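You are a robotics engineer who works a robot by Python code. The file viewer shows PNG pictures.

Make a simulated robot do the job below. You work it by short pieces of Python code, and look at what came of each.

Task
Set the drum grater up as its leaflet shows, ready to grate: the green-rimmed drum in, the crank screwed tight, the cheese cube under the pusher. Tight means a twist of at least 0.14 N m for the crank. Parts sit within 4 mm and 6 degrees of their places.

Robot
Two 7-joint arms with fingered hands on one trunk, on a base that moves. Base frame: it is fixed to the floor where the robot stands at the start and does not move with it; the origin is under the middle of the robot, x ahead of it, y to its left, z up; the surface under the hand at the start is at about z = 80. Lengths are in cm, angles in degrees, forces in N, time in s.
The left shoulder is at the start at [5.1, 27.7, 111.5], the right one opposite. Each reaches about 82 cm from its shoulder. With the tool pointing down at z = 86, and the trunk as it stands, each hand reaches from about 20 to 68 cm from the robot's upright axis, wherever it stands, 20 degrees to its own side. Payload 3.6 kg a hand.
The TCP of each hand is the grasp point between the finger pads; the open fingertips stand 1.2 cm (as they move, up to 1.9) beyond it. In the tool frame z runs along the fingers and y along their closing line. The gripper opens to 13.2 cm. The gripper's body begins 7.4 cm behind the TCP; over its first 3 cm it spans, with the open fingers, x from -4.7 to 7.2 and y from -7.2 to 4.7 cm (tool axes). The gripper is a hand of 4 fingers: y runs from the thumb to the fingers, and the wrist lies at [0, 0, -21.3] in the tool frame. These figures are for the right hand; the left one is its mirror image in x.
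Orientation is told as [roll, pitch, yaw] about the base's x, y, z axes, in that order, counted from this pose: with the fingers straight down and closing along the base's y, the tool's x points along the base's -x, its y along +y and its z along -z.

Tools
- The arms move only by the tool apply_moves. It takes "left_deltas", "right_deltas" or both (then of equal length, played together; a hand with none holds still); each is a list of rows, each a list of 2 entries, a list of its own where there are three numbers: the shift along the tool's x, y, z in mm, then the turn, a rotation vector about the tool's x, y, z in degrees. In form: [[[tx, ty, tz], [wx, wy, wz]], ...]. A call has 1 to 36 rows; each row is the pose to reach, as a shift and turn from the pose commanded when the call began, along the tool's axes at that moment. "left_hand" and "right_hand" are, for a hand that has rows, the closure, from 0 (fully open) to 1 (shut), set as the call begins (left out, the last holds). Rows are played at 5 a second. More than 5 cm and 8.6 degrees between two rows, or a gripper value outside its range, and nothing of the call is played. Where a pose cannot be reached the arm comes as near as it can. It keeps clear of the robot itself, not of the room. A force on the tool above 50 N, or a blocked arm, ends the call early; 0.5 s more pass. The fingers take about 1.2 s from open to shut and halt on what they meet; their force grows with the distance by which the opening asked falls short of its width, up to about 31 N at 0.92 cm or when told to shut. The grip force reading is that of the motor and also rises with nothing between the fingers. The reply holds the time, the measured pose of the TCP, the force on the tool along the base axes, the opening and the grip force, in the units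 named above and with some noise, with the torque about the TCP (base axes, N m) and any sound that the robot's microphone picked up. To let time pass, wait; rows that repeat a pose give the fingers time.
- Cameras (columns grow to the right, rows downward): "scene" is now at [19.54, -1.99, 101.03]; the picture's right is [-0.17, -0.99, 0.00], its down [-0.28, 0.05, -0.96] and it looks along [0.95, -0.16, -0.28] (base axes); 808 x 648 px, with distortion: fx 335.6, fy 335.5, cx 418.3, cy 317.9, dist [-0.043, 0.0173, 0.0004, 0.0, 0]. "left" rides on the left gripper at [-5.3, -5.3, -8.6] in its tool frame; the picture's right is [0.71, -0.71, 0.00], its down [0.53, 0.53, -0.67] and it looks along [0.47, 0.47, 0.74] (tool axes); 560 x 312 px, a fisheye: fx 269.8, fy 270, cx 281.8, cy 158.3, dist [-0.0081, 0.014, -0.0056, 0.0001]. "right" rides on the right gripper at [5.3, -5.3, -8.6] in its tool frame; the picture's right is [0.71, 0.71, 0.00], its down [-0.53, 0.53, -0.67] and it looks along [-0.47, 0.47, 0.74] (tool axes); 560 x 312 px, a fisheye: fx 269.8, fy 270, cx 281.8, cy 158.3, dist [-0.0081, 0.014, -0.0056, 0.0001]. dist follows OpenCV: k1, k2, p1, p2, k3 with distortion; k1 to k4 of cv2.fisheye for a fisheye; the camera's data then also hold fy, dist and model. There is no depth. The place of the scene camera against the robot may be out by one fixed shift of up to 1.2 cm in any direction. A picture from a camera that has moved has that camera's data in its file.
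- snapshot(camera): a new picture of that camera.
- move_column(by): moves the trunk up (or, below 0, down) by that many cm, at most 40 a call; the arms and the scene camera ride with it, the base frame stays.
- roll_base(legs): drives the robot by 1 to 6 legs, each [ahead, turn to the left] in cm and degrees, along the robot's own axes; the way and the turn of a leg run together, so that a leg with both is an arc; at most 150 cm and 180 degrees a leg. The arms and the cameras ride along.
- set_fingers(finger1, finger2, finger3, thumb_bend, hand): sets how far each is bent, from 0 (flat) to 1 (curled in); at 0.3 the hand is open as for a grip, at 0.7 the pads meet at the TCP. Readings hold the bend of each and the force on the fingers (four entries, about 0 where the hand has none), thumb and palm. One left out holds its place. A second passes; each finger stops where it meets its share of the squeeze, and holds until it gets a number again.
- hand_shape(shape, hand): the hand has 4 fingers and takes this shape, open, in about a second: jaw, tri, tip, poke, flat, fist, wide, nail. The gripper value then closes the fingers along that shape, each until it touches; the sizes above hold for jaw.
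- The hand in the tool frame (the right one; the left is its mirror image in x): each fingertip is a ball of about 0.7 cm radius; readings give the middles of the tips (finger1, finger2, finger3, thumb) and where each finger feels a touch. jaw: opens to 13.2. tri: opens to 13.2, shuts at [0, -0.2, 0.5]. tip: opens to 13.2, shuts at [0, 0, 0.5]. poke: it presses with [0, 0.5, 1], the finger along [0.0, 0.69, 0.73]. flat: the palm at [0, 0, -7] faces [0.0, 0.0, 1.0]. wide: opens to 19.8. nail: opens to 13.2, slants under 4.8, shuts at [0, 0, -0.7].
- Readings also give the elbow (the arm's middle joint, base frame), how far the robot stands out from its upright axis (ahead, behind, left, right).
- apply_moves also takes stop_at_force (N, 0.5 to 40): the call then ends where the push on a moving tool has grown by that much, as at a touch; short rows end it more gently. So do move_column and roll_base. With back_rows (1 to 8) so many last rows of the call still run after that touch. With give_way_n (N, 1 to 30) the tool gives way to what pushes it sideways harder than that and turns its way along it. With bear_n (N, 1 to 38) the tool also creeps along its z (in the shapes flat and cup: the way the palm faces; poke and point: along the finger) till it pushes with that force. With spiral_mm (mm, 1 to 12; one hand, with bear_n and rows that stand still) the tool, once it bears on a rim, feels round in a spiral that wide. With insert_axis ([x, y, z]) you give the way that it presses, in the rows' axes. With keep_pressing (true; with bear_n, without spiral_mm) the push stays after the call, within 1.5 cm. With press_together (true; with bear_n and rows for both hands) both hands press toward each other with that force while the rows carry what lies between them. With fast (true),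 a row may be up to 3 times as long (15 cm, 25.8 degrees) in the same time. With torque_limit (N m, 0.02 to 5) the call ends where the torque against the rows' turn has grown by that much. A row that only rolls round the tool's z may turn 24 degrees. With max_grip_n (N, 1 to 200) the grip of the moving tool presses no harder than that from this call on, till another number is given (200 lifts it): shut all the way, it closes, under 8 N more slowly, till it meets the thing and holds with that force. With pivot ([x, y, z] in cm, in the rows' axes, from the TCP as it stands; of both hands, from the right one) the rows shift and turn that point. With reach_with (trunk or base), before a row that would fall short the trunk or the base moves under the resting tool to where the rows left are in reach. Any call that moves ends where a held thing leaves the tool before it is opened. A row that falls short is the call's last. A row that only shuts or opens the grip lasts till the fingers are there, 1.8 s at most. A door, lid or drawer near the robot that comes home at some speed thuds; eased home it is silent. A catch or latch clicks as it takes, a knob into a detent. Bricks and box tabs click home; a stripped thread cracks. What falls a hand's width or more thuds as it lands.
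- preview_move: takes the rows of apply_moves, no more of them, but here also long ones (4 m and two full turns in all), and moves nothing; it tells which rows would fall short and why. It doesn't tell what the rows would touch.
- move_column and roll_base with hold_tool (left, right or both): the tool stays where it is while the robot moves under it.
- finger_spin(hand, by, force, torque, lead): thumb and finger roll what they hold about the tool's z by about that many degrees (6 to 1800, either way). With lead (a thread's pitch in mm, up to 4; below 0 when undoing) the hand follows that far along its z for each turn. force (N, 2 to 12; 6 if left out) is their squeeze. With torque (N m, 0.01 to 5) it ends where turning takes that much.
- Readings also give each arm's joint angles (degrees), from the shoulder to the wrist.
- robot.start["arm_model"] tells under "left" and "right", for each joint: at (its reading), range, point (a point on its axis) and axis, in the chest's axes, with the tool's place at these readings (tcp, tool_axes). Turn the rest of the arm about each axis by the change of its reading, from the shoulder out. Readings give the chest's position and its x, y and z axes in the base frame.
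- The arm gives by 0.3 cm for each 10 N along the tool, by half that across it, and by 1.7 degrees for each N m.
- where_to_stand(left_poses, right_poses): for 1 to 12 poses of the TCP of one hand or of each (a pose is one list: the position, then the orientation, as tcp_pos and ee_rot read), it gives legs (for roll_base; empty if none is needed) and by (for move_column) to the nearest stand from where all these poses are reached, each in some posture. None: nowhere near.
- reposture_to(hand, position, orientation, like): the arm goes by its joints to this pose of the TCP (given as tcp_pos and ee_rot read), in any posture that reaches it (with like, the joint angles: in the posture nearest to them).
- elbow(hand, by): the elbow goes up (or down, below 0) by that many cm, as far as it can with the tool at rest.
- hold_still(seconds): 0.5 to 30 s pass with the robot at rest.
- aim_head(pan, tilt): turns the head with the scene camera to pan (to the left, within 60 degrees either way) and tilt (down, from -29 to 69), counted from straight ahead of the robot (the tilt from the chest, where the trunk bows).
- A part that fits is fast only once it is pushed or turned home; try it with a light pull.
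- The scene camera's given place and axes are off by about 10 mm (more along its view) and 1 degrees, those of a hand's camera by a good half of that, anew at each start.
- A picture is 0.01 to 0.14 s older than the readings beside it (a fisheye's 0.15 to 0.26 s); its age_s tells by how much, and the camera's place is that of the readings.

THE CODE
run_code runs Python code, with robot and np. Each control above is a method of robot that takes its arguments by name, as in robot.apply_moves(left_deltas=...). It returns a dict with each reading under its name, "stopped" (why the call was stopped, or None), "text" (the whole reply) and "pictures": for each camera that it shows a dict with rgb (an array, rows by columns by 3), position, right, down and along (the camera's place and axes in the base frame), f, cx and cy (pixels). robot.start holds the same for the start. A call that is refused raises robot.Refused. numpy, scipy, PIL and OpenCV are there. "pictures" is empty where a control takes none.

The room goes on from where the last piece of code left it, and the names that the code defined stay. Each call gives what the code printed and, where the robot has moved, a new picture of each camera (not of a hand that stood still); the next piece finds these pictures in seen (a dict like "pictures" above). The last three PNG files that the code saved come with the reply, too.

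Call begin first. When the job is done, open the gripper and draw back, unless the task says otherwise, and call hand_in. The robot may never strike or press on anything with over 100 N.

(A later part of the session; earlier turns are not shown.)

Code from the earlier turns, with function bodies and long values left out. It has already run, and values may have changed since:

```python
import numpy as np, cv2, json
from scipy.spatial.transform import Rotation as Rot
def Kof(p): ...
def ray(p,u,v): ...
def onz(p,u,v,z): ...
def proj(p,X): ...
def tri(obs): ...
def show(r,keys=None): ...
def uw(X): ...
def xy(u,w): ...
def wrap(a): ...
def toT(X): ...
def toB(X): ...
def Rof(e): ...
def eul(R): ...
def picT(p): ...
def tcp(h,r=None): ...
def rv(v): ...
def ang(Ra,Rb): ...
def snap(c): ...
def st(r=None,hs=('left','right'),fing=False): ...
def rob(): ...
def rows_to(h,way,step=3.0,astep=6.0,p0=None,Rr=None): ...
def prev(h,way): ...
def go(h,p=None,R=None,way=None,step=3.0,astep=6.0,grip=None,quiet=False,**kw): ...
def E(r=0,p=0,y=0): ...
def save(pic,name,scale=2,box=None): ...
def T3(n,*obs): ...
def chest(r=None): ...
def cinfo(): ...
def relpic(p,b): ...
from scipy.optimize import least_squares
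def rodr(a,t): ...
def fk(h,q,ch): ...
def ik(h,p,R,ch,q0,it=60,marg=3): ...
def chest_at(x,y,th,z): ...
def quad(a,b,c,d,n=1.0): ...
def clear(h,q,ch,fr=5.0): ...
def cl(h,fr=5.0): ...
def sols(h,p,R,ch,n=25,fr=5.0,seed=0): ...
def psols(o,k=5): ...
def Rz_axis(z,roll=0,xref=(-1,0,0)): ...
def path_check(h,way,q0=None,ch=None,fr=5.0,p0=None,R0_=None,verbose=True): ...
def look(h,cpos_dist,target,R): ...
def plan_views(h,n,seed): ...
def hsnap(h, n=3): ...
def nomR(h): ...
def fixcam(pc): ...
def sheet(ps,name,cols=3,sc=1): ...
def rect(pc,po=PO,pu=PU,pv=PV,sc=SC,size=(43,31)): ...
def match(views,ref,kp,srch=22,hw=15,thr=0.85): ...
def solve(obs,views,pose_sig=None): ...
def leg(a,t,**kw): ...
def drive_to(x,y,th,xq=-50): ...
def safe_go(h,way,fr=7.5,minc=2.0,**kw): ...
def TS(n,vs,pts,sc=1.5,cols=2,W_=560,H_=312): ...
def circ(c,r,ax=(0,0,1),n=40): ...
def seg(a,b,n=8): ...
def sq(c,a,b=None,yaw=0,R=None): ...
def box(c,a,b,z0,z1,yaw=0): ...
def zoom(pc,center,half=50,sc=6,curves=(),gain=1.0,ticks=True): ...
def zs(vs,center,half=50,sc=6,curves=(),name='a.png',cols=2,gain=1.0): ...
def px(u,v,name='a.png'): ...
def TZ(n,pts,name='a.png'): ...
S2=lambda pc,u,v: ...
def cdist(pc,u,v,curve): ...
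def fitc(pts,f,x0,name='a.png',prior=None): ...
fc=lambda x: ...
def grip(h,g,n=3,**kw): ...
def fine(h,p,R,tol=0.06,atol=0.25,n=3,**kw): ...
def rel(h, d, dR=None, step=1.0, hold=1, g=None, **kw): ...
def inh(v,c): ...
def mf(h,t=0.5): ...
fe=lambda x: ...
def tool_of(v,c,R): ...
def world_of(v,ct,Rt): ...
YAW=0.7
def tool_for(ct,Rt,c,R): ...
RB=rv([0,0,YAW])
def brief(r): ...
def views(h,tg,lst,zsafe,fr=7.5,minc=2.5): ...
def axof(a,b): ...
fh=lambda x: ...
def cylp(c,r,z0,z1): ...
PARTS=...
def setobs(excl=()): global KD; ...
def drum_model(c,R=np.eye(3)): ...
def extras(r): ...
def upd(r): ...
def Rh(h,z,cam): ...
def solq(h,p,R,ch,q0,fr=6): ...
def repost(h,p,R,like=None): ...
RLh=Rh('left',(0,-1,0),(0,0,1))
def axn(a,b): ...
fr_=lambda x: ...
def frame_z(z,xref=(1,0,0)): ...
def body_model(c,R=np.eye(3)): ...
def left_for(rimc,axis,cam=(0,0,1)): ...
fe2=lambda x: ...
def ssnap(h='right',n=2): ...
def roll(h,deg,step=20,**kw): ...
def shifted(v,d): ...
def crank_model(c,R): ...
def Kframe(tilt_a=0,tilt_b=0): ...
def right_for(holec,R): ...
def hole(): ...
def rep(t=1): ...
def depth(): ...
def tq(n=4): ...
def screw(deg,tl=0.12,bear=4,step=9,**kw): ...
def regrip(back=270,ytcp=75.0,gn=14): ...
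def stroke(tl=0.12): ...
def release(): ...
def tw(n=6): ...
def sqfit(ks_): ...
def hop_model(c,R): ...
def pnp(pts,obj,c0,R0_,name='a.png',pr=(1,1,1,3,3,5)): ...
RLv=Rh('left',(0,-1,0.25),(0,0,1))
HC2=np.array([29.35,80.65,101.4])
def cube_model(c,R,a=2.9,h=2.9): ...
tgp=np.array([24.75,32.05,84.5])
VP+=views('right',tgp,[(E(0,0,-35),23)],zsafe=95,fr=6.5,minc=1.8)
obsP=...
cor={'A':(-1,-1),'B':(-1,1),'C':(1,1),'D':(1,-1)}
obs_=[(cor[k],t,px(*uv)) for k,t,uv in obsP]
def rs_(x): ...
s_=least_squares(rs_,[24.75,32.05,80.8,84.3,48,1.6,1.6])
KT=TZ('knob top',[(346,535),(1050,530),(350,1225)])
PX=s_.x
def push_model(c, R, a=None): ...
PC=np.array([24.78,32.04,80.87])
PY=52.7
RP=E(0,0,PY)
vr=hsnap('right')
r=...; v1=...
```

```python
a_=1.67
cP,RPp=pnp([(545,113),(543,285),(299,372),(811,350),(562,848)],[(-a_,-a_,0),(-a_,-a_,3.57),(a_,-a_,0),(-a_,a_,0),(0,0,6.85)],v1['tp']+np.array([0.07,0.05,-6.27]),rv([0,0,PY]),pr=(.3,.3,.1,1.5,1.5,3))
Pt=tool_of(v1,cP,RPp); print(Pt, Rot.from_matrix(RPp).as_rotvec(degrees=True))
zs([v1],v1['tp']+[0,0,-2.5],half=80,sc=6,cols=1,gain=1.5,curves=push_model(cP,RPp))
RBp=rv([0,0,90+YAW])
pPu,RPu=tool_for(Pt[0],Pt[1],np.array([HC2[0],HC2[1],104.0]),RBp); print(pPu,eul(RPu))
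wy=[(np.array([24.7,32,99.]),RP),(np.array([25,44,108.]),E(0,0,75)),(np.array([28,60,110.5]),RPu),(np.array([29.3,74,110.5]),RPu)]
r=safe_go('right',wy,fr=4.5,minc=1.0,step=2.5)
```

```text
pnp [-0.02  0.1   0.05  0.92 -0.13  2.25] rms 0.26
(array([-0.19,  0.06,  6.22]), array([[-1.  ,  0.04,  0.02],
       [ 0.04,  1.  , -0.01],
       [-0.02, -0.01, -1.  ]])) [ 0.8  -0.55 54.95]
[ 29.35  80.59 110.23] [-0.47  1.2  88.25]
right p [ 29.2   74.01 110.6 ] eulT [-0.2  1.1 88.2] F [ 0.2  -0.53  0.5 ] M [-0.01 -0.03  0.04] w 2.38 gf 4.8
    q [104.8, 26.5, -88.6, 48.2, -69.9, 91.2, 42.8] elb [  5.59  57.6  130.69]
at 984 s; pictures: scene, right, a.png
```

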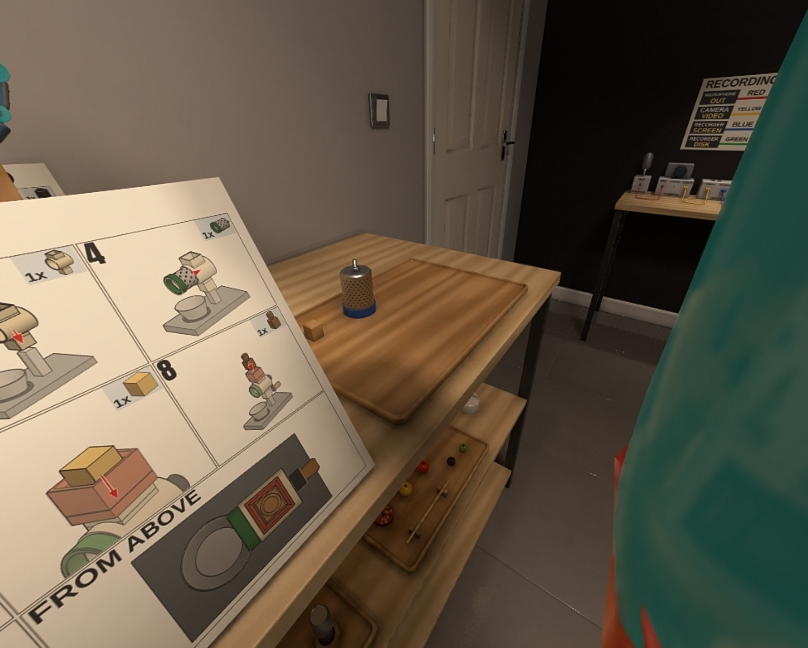

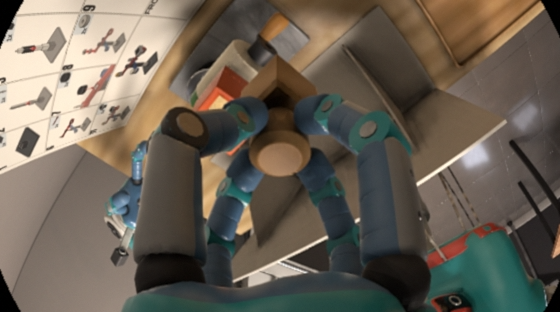

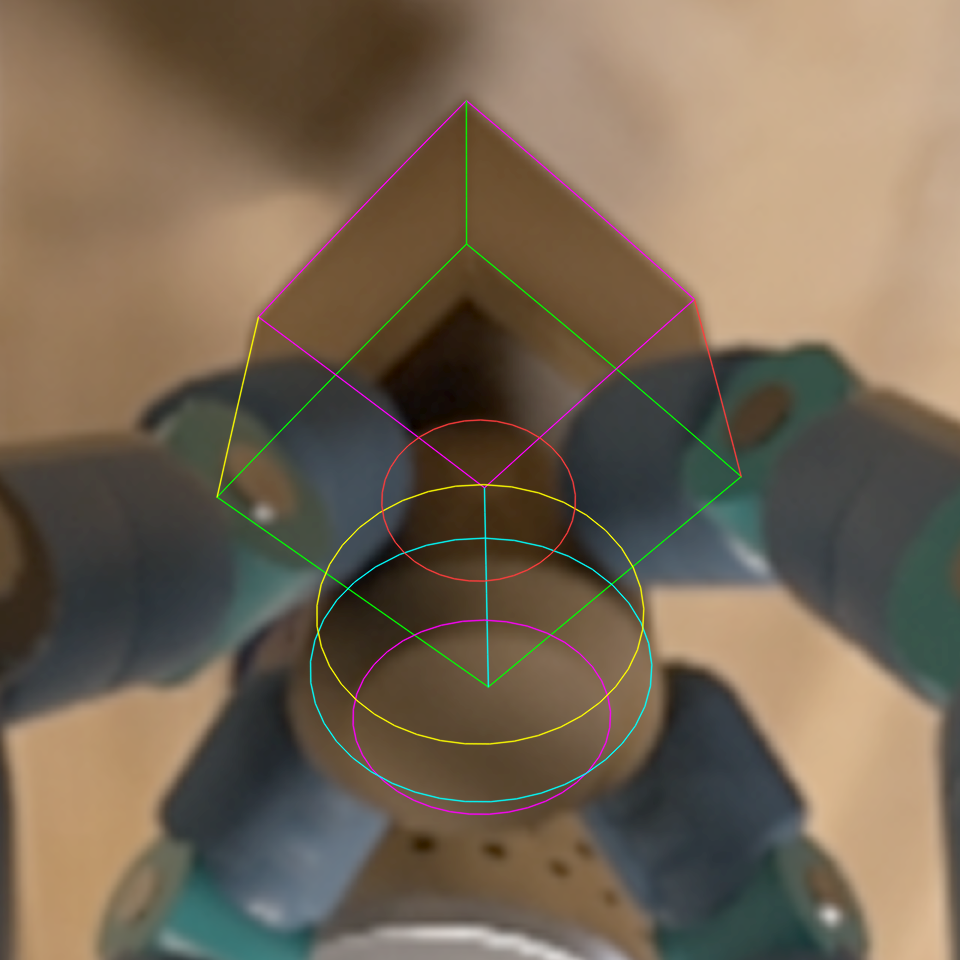

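```python
pPu,RPu=tool_for(Pt[0],Pt[1],np.array([HC2[0]-0.05,HC2[1],102.1]),RBp)
r=go('right',way=[(pPu+[0,0,2.0],RPu),(pPu,RPu)],step=1.2,stop_at_force=4)
fine('right',pPu,RPu)
st(None,('right',),fing=True)
vr=hsnap('right'); vl=hsnap('left')
cP,RPp=world_of(vr,*Pt); print(cP,Rot.from_matrix(RPp).as_rotvec(degrees=True))
zs([vr,vl],np.array([HC2[0],HC2[1],102.5]),half=62,sc=6,curves=list(push_model(cP,RPp))+list(hop_model(np.array(HC2),RB)),cols=2,gain=1.3,name='b.png')
zs([vr,vl],np.array([HC2[0],HC2[1],102.5]),half=62,sc=6,cols=2,gain=1.3)
```

```text
right p [ 29.37  80.6  108.31] eulT [-0.8  1.2 88.5] F [-1.1  -0.49  0.  ] M [-0.01 -0.02  0.  ] w 2.39 gf 5.2
    q [104.8, 13.5, -88.7, 34.9, -70.5, 90.6, 41.9] elb [  5.45  64.38 128.48]
right p [ 29.35  80.75 108.37] eulT [-0.7  1.2 88.1] F [-0.21 -0.23 -0.7 ] M [-0.03  0.03 -0.02] w 2.33 gf 5.1
    q [104.8, 13.2, -88.7, 34.3, -70.4, 90.9, 42.2] elb [  5.06  64.5  128.52]
    bend [0.63, 0.63, 0.62, 0.63] ff [4.1, 4.1, 4.9, 0.0, 5.0, 0.0] tips [[1.63, -0.03, 0.6], [0.01, 1.92, 0.55], [-1.99, 0.06, 0.48], [-0.03, -1.79, 0.52]]
    right_touch [[1.26, -0.1, 0.57], [-0.06, 1.47, 0.5], [-1.49, 0.09, 0.56], [-0.09, -1.39, 0.58]]
[ 29.38  80.81 102.14] [-0.18 -0.18 90.56]
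at 994 s; pictures: scene, right, b.png, a.png
```

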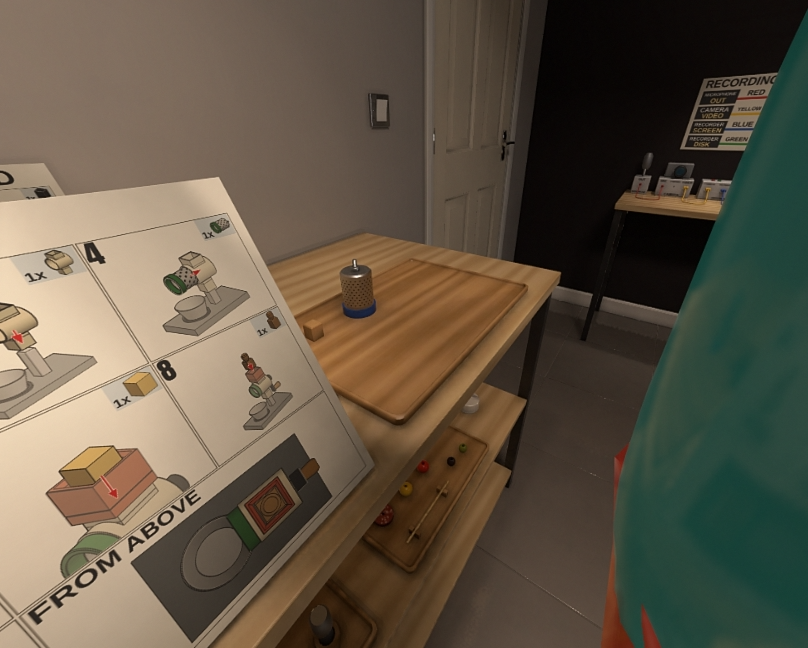

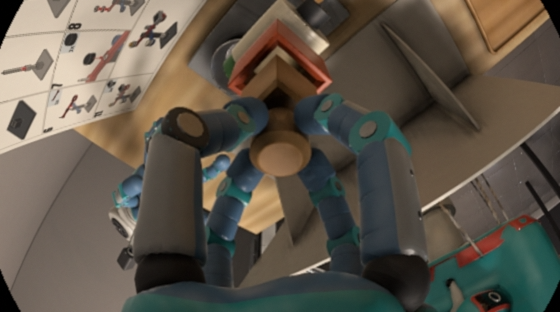

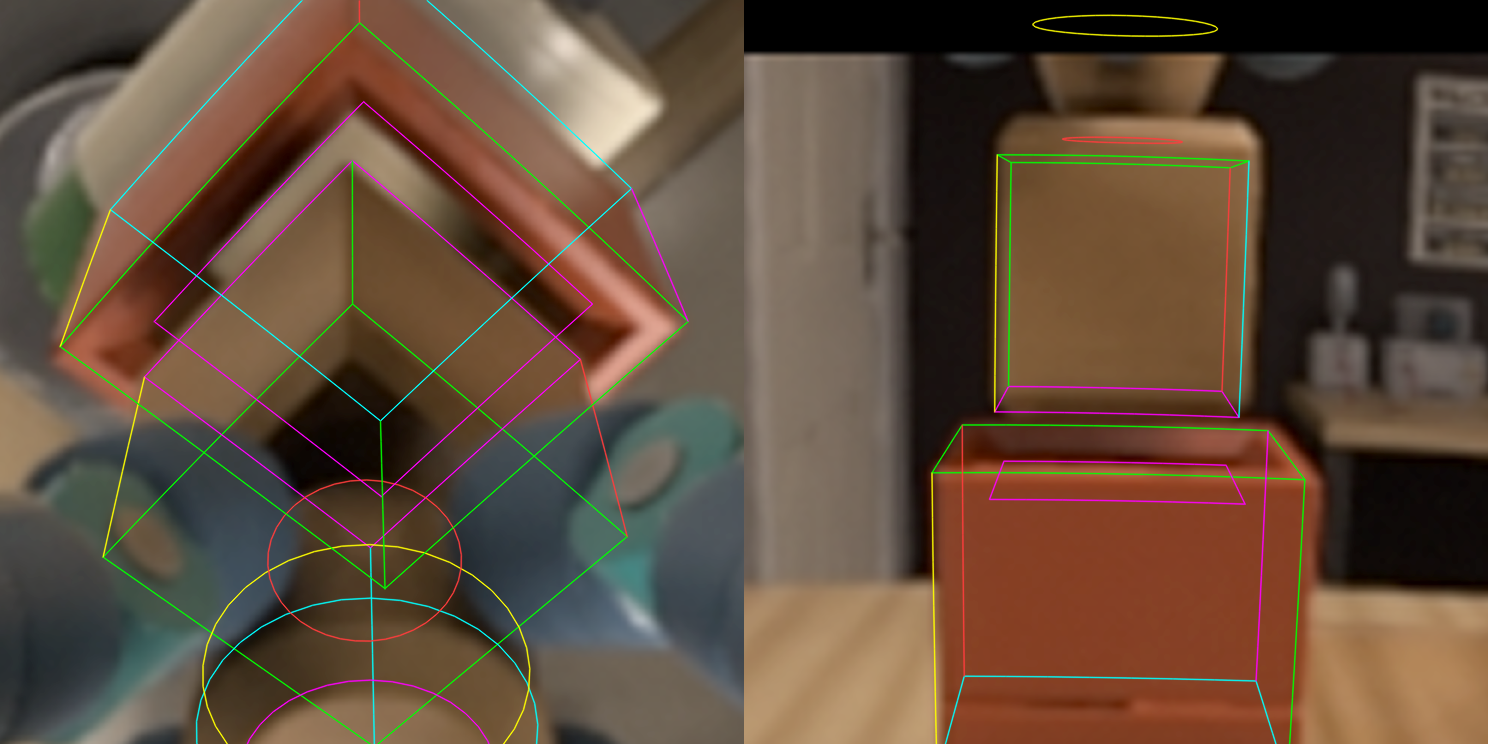

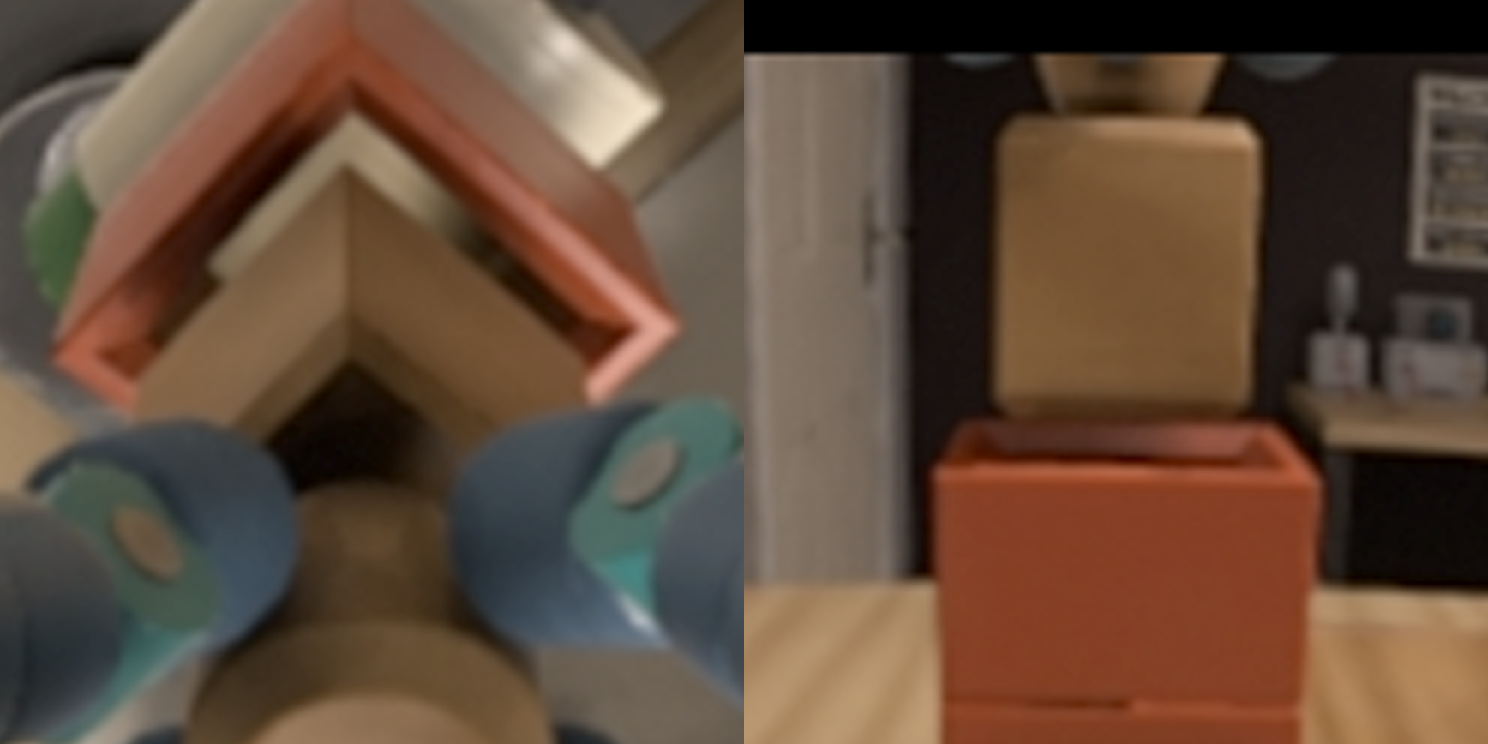

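```python
print(mf('right',0.6))
r=rel('right',[0,-0.08,-2.0],step=0.2,stop_at_force=2.5)
st(r,('right',)); print(mf('right',0.6))
vr=hsnap('right'); vl=hsnap('left')
cP,RPp=world_of(vr,*Pt); print(cP,Rot.from_matrix(RPp).as_rotvec(degrees=True))
zs([vr,vl],np.array([HC2[0],HC2[1],101.8]),half=62,sc=6,cols=2,gain=1.3)
```

```text
[ 0.22 -0.19 -0.57]
right p [ 29.27  80.38 106.33] eulT [-0.7  1.2 88.1] F [ 0.21  1.44 -0.3 ] M [ 0.01 -0.03 -0.02] w 2.36 gf 4.8
    q [103.0, 13.8, -89.2, 36.9, -71.1, 88.6, 43.5] elb [  5.51  63.66 127.43]
[ 0.24  0.29 -0.46]
[ 29.3   80.46 100.1 ] [-0.18 -0.18 90.56]
at 1001 s; pictures: scene, right, a.png
```

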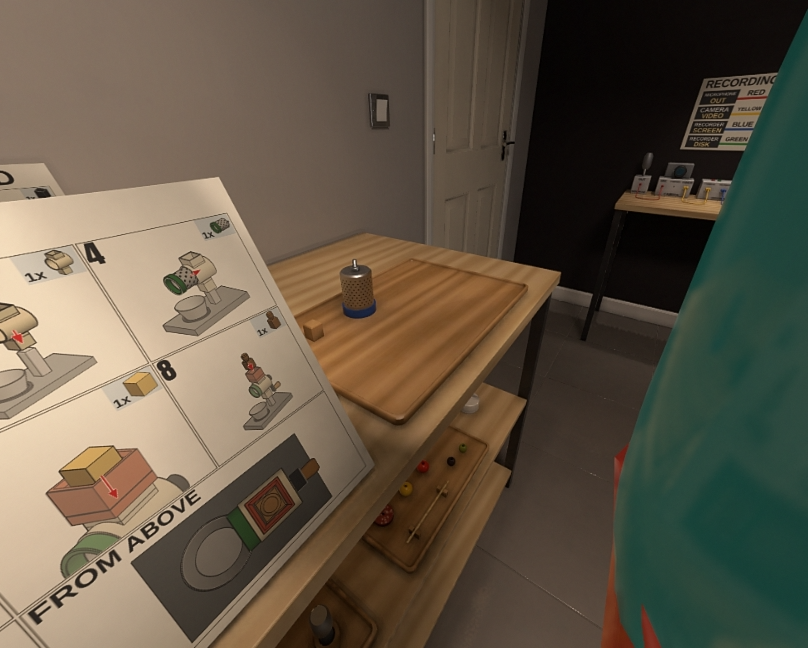

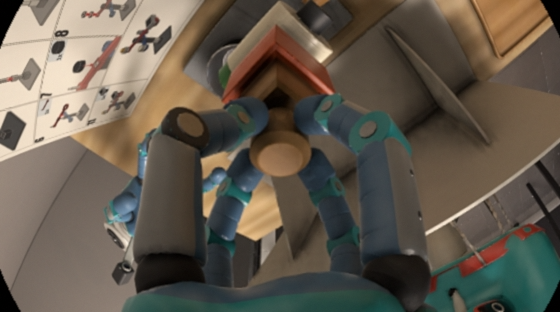

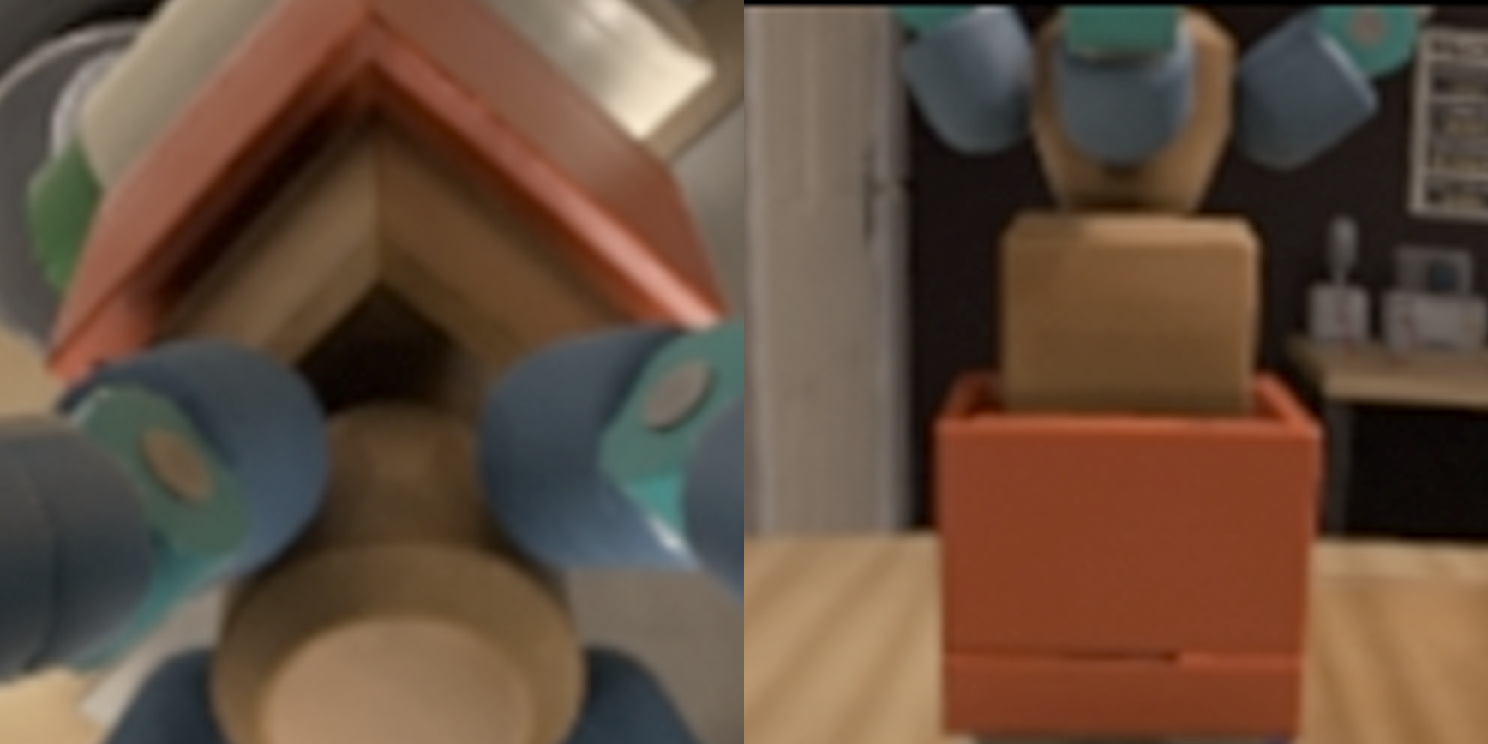

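```python
r=rel('right',[0,0.17,-0.3],step=0.1,stop_at_force=2.5)
st(r,('right',)); print(mf('right',0.6))
r=rel('right',[0,0.03,-2.2],step=0.15,stop_at_force=2.5)
st(r,('right',)); print(mf('right',0.6))
vr=hsnap('right'); vl=hsnap('left')
cP,RPp=world_of(vr,*Pt); print(cP,Rot.from_matrix(RPp).as_rotvec(degrees=True))
zs([vr,vl],np.array([HC2[0],HC2[1],101.0]),half=75,sc=5,cols=2,gain=1.3)
```

```text
right p [ 29.47  80.72 106.01] eulT [-0.7  1.2 88.1] F [-0.29  0.57 -1.2 ] M [-0.01  0.02  0.03] w 2.41 gf 5.1
    q [102.9, 13.0, -89.3, 35.7, -71.2, 88.6, 43.1] elb [  5.89  64.32 127.28]
[-0.07 -0.35 -0.5 ]
  * NOTE stopped in row 10 (right hand) : the force on the tool changed by as much as was asked; the commanded pose now lies on the row's line, as far along as the tool got
STOPPED: stopped in row 10 (right hand): the force on the tool changed by as much as was asked; the commanded pose now lies on the row's line, as far along as the tool got
right p [ 29.29  80.67 104.88] eulT [-0.6  1.2 88.1] F [-1.09 -0.72 -0.6 ] M [0.01 0.03 0.02] w 2.38 gf 5.6
    q [102.0, 13.1, -89.6, 36.6, -71.5, 87.6, 43.5] elb [  5.95  64.14 126.73]
[-0.01 -0.05  0.1 ]
[29.32 80.74 98.65] [-0.16 -0.15 90.56]
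at 1009 s; pictures: scene, right, a.png
```

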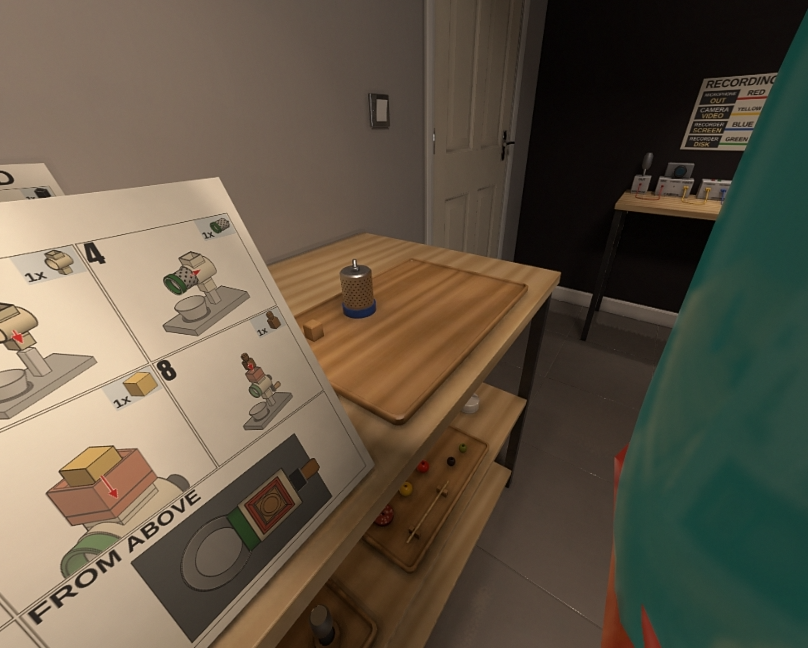

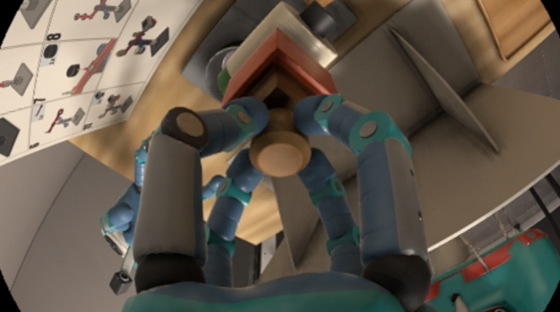

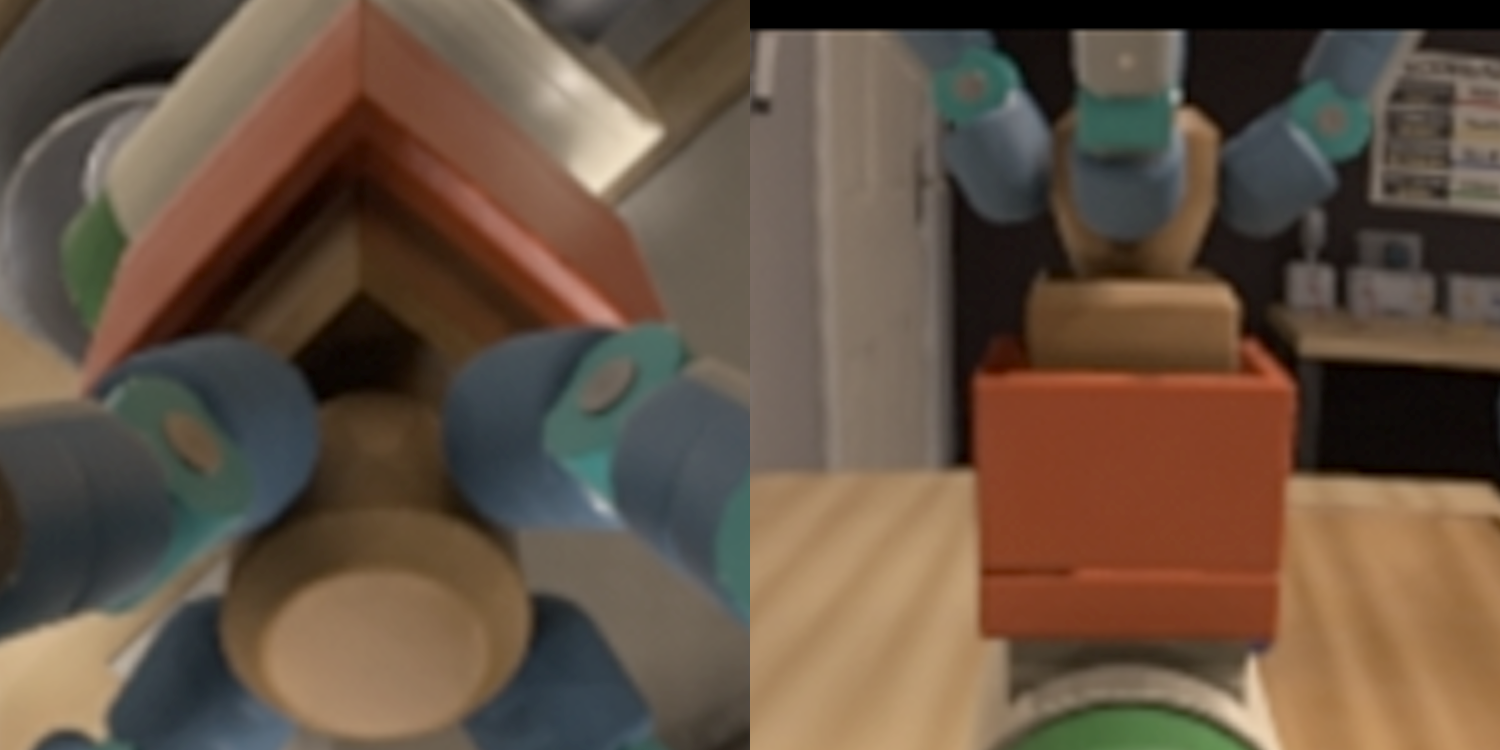

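```python
r=rel('right',[0,0,-0.6],step=0.08,stop_at_force=3.5)
st(r,('right',)); print(mf('right',0.6))
vl0=hsnap('left')
r=grip('right',0.62,n=5,max_grip_n=200)
st(r,('right',),fing=True)
r=rel('right',[0,0,4.5],step=0.8)
r=grip('right',0.35,n=3)
vr=hsnap('right'); vl=hsnap('left')
zs([vl0,vl,vr],np.array([HC2[0],HC2[1],101.0]),half=75,sc=4,cols=2,gain=1.3)
```

```text
* NOTE stopped in row 5 (right hand) : the force on the tool changed by as much as was asked; the commanded pose now lies on the row's line, as far along as the tool got
STOPPED: stopped in row 5 (right hand): the force on the tool changed by as much as was asked; the commanded pose now lies on the row's line, as far along as the tool got
right p [ 29.36  80.73 105.01] eulT [-0.6  1.2 88.1] F [ 0.33 -0.48 -0.2 ] M [-0.04  0.02  0.04] w 2.39 gf 7.1
    q [102.0, 13.3, -89.6, 37.1, -71.6, 87.5, 43.8] elb [  5.76  64.17 126.73]
[ 0.02 -0.27  0.16]
right p [ 29.38  80.74 105.01] eulT [-0.7  1.2 88.1] F [ 0.91 -0.41 -0.5 ] M [-0.01  0.    0.05] w 4.91 gf 0.1
    q [102.0, 13.3, -89.6, 37.1, -71.6, 87.4, 43.8] elb [  5.76  64.17 126.73]
    bend [0.55, 0.55, 0.55, 0.55] ff [0.1, 0.0, 0.0, 0.1, 0.1, 0.0] tips [[3.29, -0.04, 0.63], [-0.02, 3.1, 0.5], [-3.15, 0.05, 0.64], [-0.01, -3.17, 0.47]]
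at 1021 s; pictures: scene, right, a.png
```

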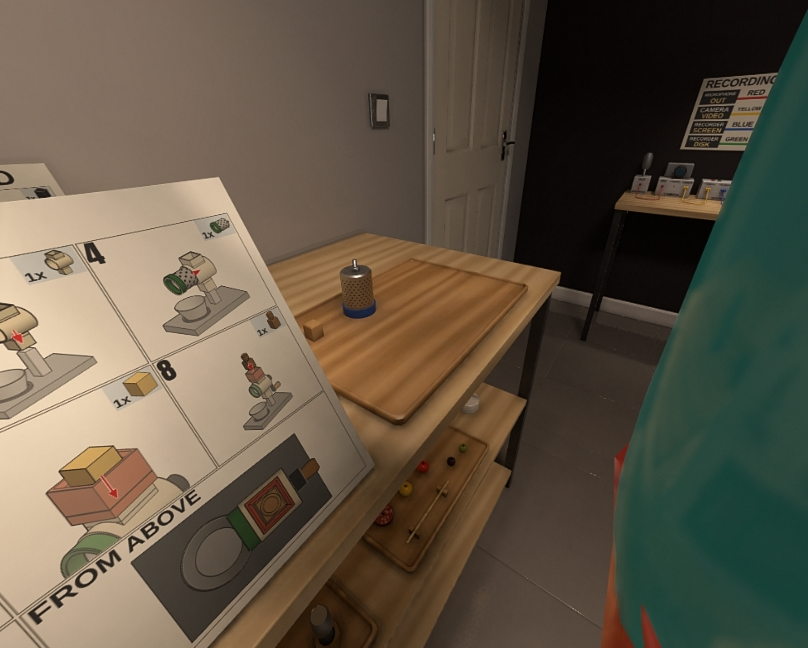

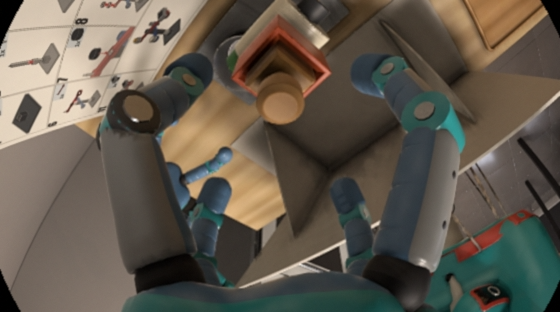

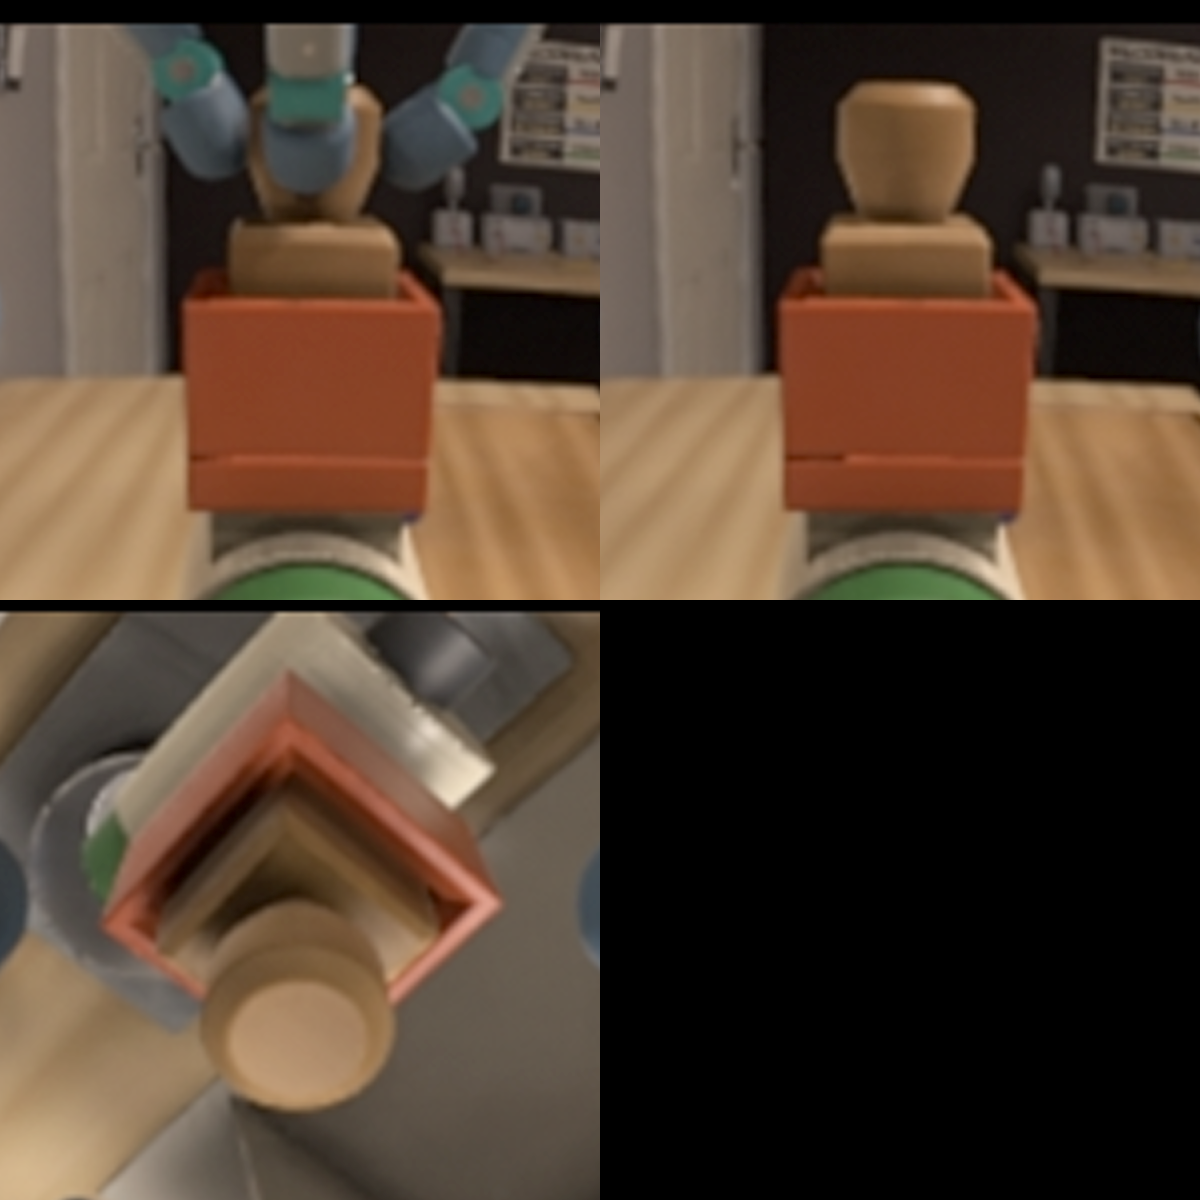

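```python
th_=np.linspace(0,2*np.pi,12)
PARTS['pusher2']=np.vstack([np.c_[29.3+1.7*np.cos(th_),80.7+1.7*np.sin(th_),0*th_+z] for z in (102,103,104,105.6)])
setobs(('cheese','pusher'))
r=safe_go('right',[(np.array([28.5,78,111.]),E(0,0,85)),(np.array([28,66,110.]),E(0,0,50)),(np.array([28,63,101.]),E(0,0,45))],fr=6.5,minc=1.0,step=2.5,astep=7)
vr=hsnap('right',4)
print(eul(RLh),eul(RLv))
pl,Rl=tcp('left')
print(path_check('left',[(np.array([28,100,101.]),RLv)],fr=6.5))
print(path_check('left',[(np.array([28,99,102.]),RLv),(np.array([26,100,108.]),RLh)],fr=6.5))
zs([vr],np.array([29.3,78,94.]),half=120,sc=4,cols=1,gain=1.3)
```

```text
right p [ 28.16  62.8  100.98] eulT [ 0.3  0.2 45.3] F [-0.7  -0.34 -1.  ] M [ 0.04  0.02 -0.03] w 8.54 gf 0.1
    q [94.7, 43.9, -93.7, 68.0, -72.7, 78.5, 84.1] elb [  4.32  46.73 127.41]
[-90. -45.   0.] [-109.47  -43.31   13.63]
path err 0.01 {'up': 13.8, 'fore': 10.2, 'hand': 10.3, 'cam': 10.5, 'fing': 6.3} q [  53.   31.  -51.   36.   -9.   85. -155.]
(0.006582081296072711, {'up': 13.8, 'fore': 10.2, 'hand': 10.3, 'cam': 10.5, 'fing': 6.3}, array([  53.02,   31.29,  -50.61,   36.2 ,   -9.01,   84.65, -155.34]))
path err 0.02 {'up': 14.2, 'fore': 10.4, 'hand': 6.4, 'cam': 10.2, 'fing': 5.2} q [  55.   50.  -54.   69.  -14.   64. -141.]
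(0.015992144997324802, {'up': 14.2, 'fore': 10.4, 'hand': 6.4, 'cam': 10.2, 'fing': 5.2}, array([  55.42,   50.1 ,  -54.08,   68.53,  -14.02,   64.15, -141.37]))
at 1026 s; pictures: scene, right, a.png
```

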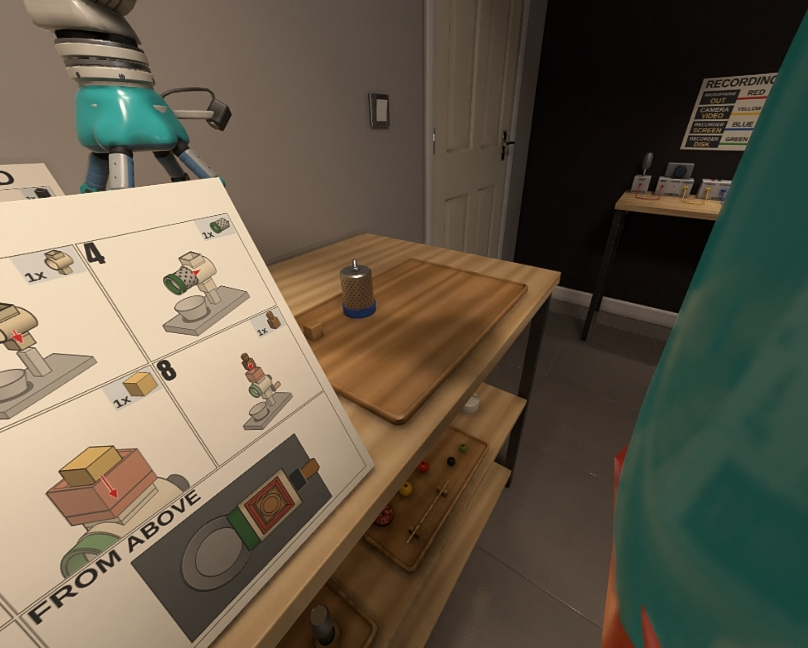

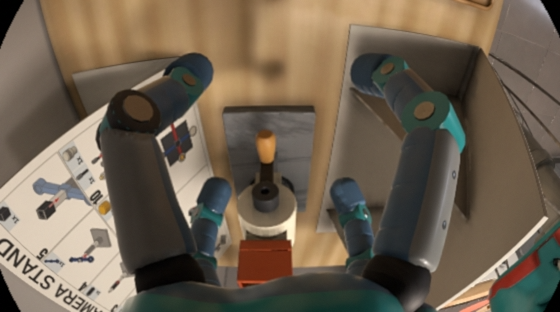

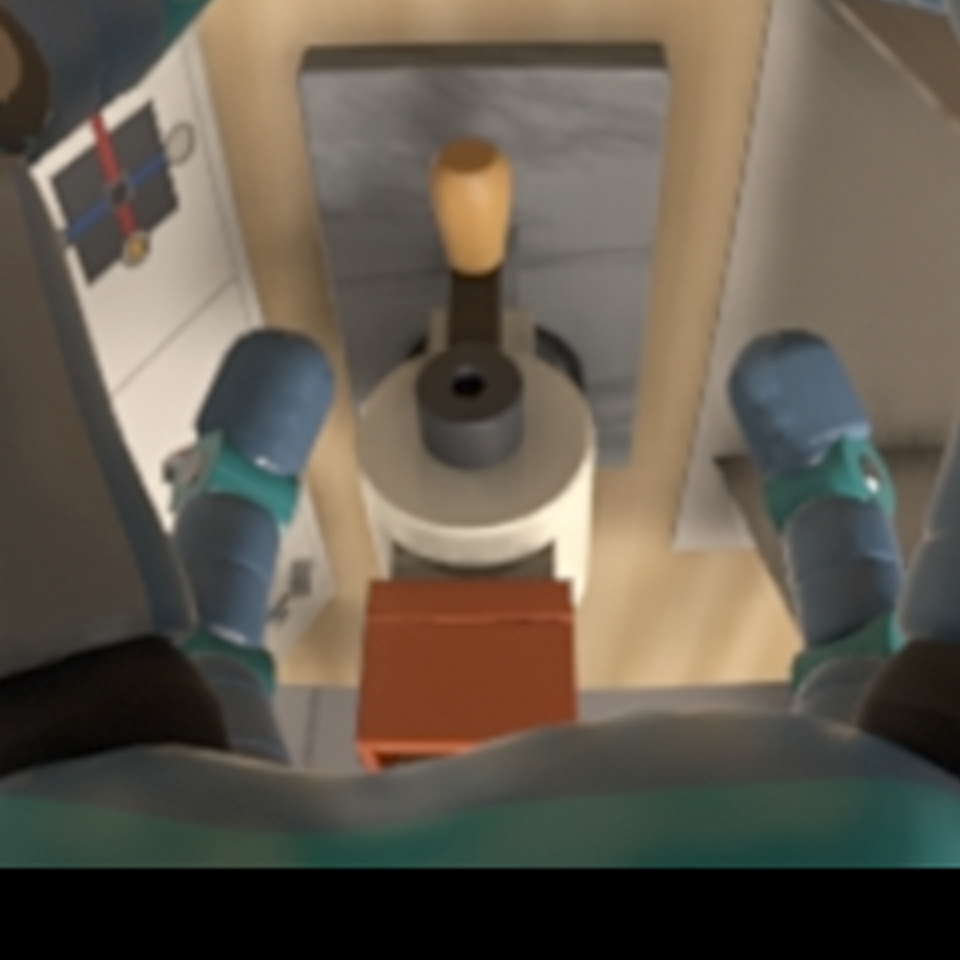

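```python
r=safe_go('right',[(np.array([28,60,108.]),E(0,0,50)),(np.array([20,45,110.]),E(0,0,70)),(np.array([5,40,108.]),E(0,0,70))],fr=7.5,minc=1.5,step=3,astep=7)
r=safe_go('left',[(np.array([28,100,101.]),RLv)],fr=6.5,minc=2,step=2)
vl=hsnap('left',4)
zs([vl],np.array([29.3,82,94.]),half=150,sc=3,cols=1,gain=1.3)
r=robot.aim_head(pan=0,tilt=32); upd(r)
vs_=snap('scene')
from PIL import Image
Image.fromarray(vs_['rgb']).resize((1616,1296),Image.LANCZOS).save('b.png')
```

```text
right p [  4.96  40.12 108.  ] eulT [-0.4  0.1 70. ] F [-0.16 -0.37 -1.3 ] M [ 0.01  0.02 -0.01] w 8.54 gf 0.1
    q [94.4, 106.2, -90.4, 120.8, -74.1, 83.4, 51.0] elb [-21.42  27.89 131.86]
left p [ 28.06  99.86 100.78] eulT [-109.5  -43.1   13.6] F [-0.57  0.69 -0.3 ] M [-0.01 -0.02 -0.02] w 8.43 gf 0.1
    q [52.9, 31.1, -50.4, 36.3, -9.2, 84.5, -155.4] elb [  1.29 123.08 106.18]
at 1034 s; pictures: scene, right, left, a.png, b.png
```

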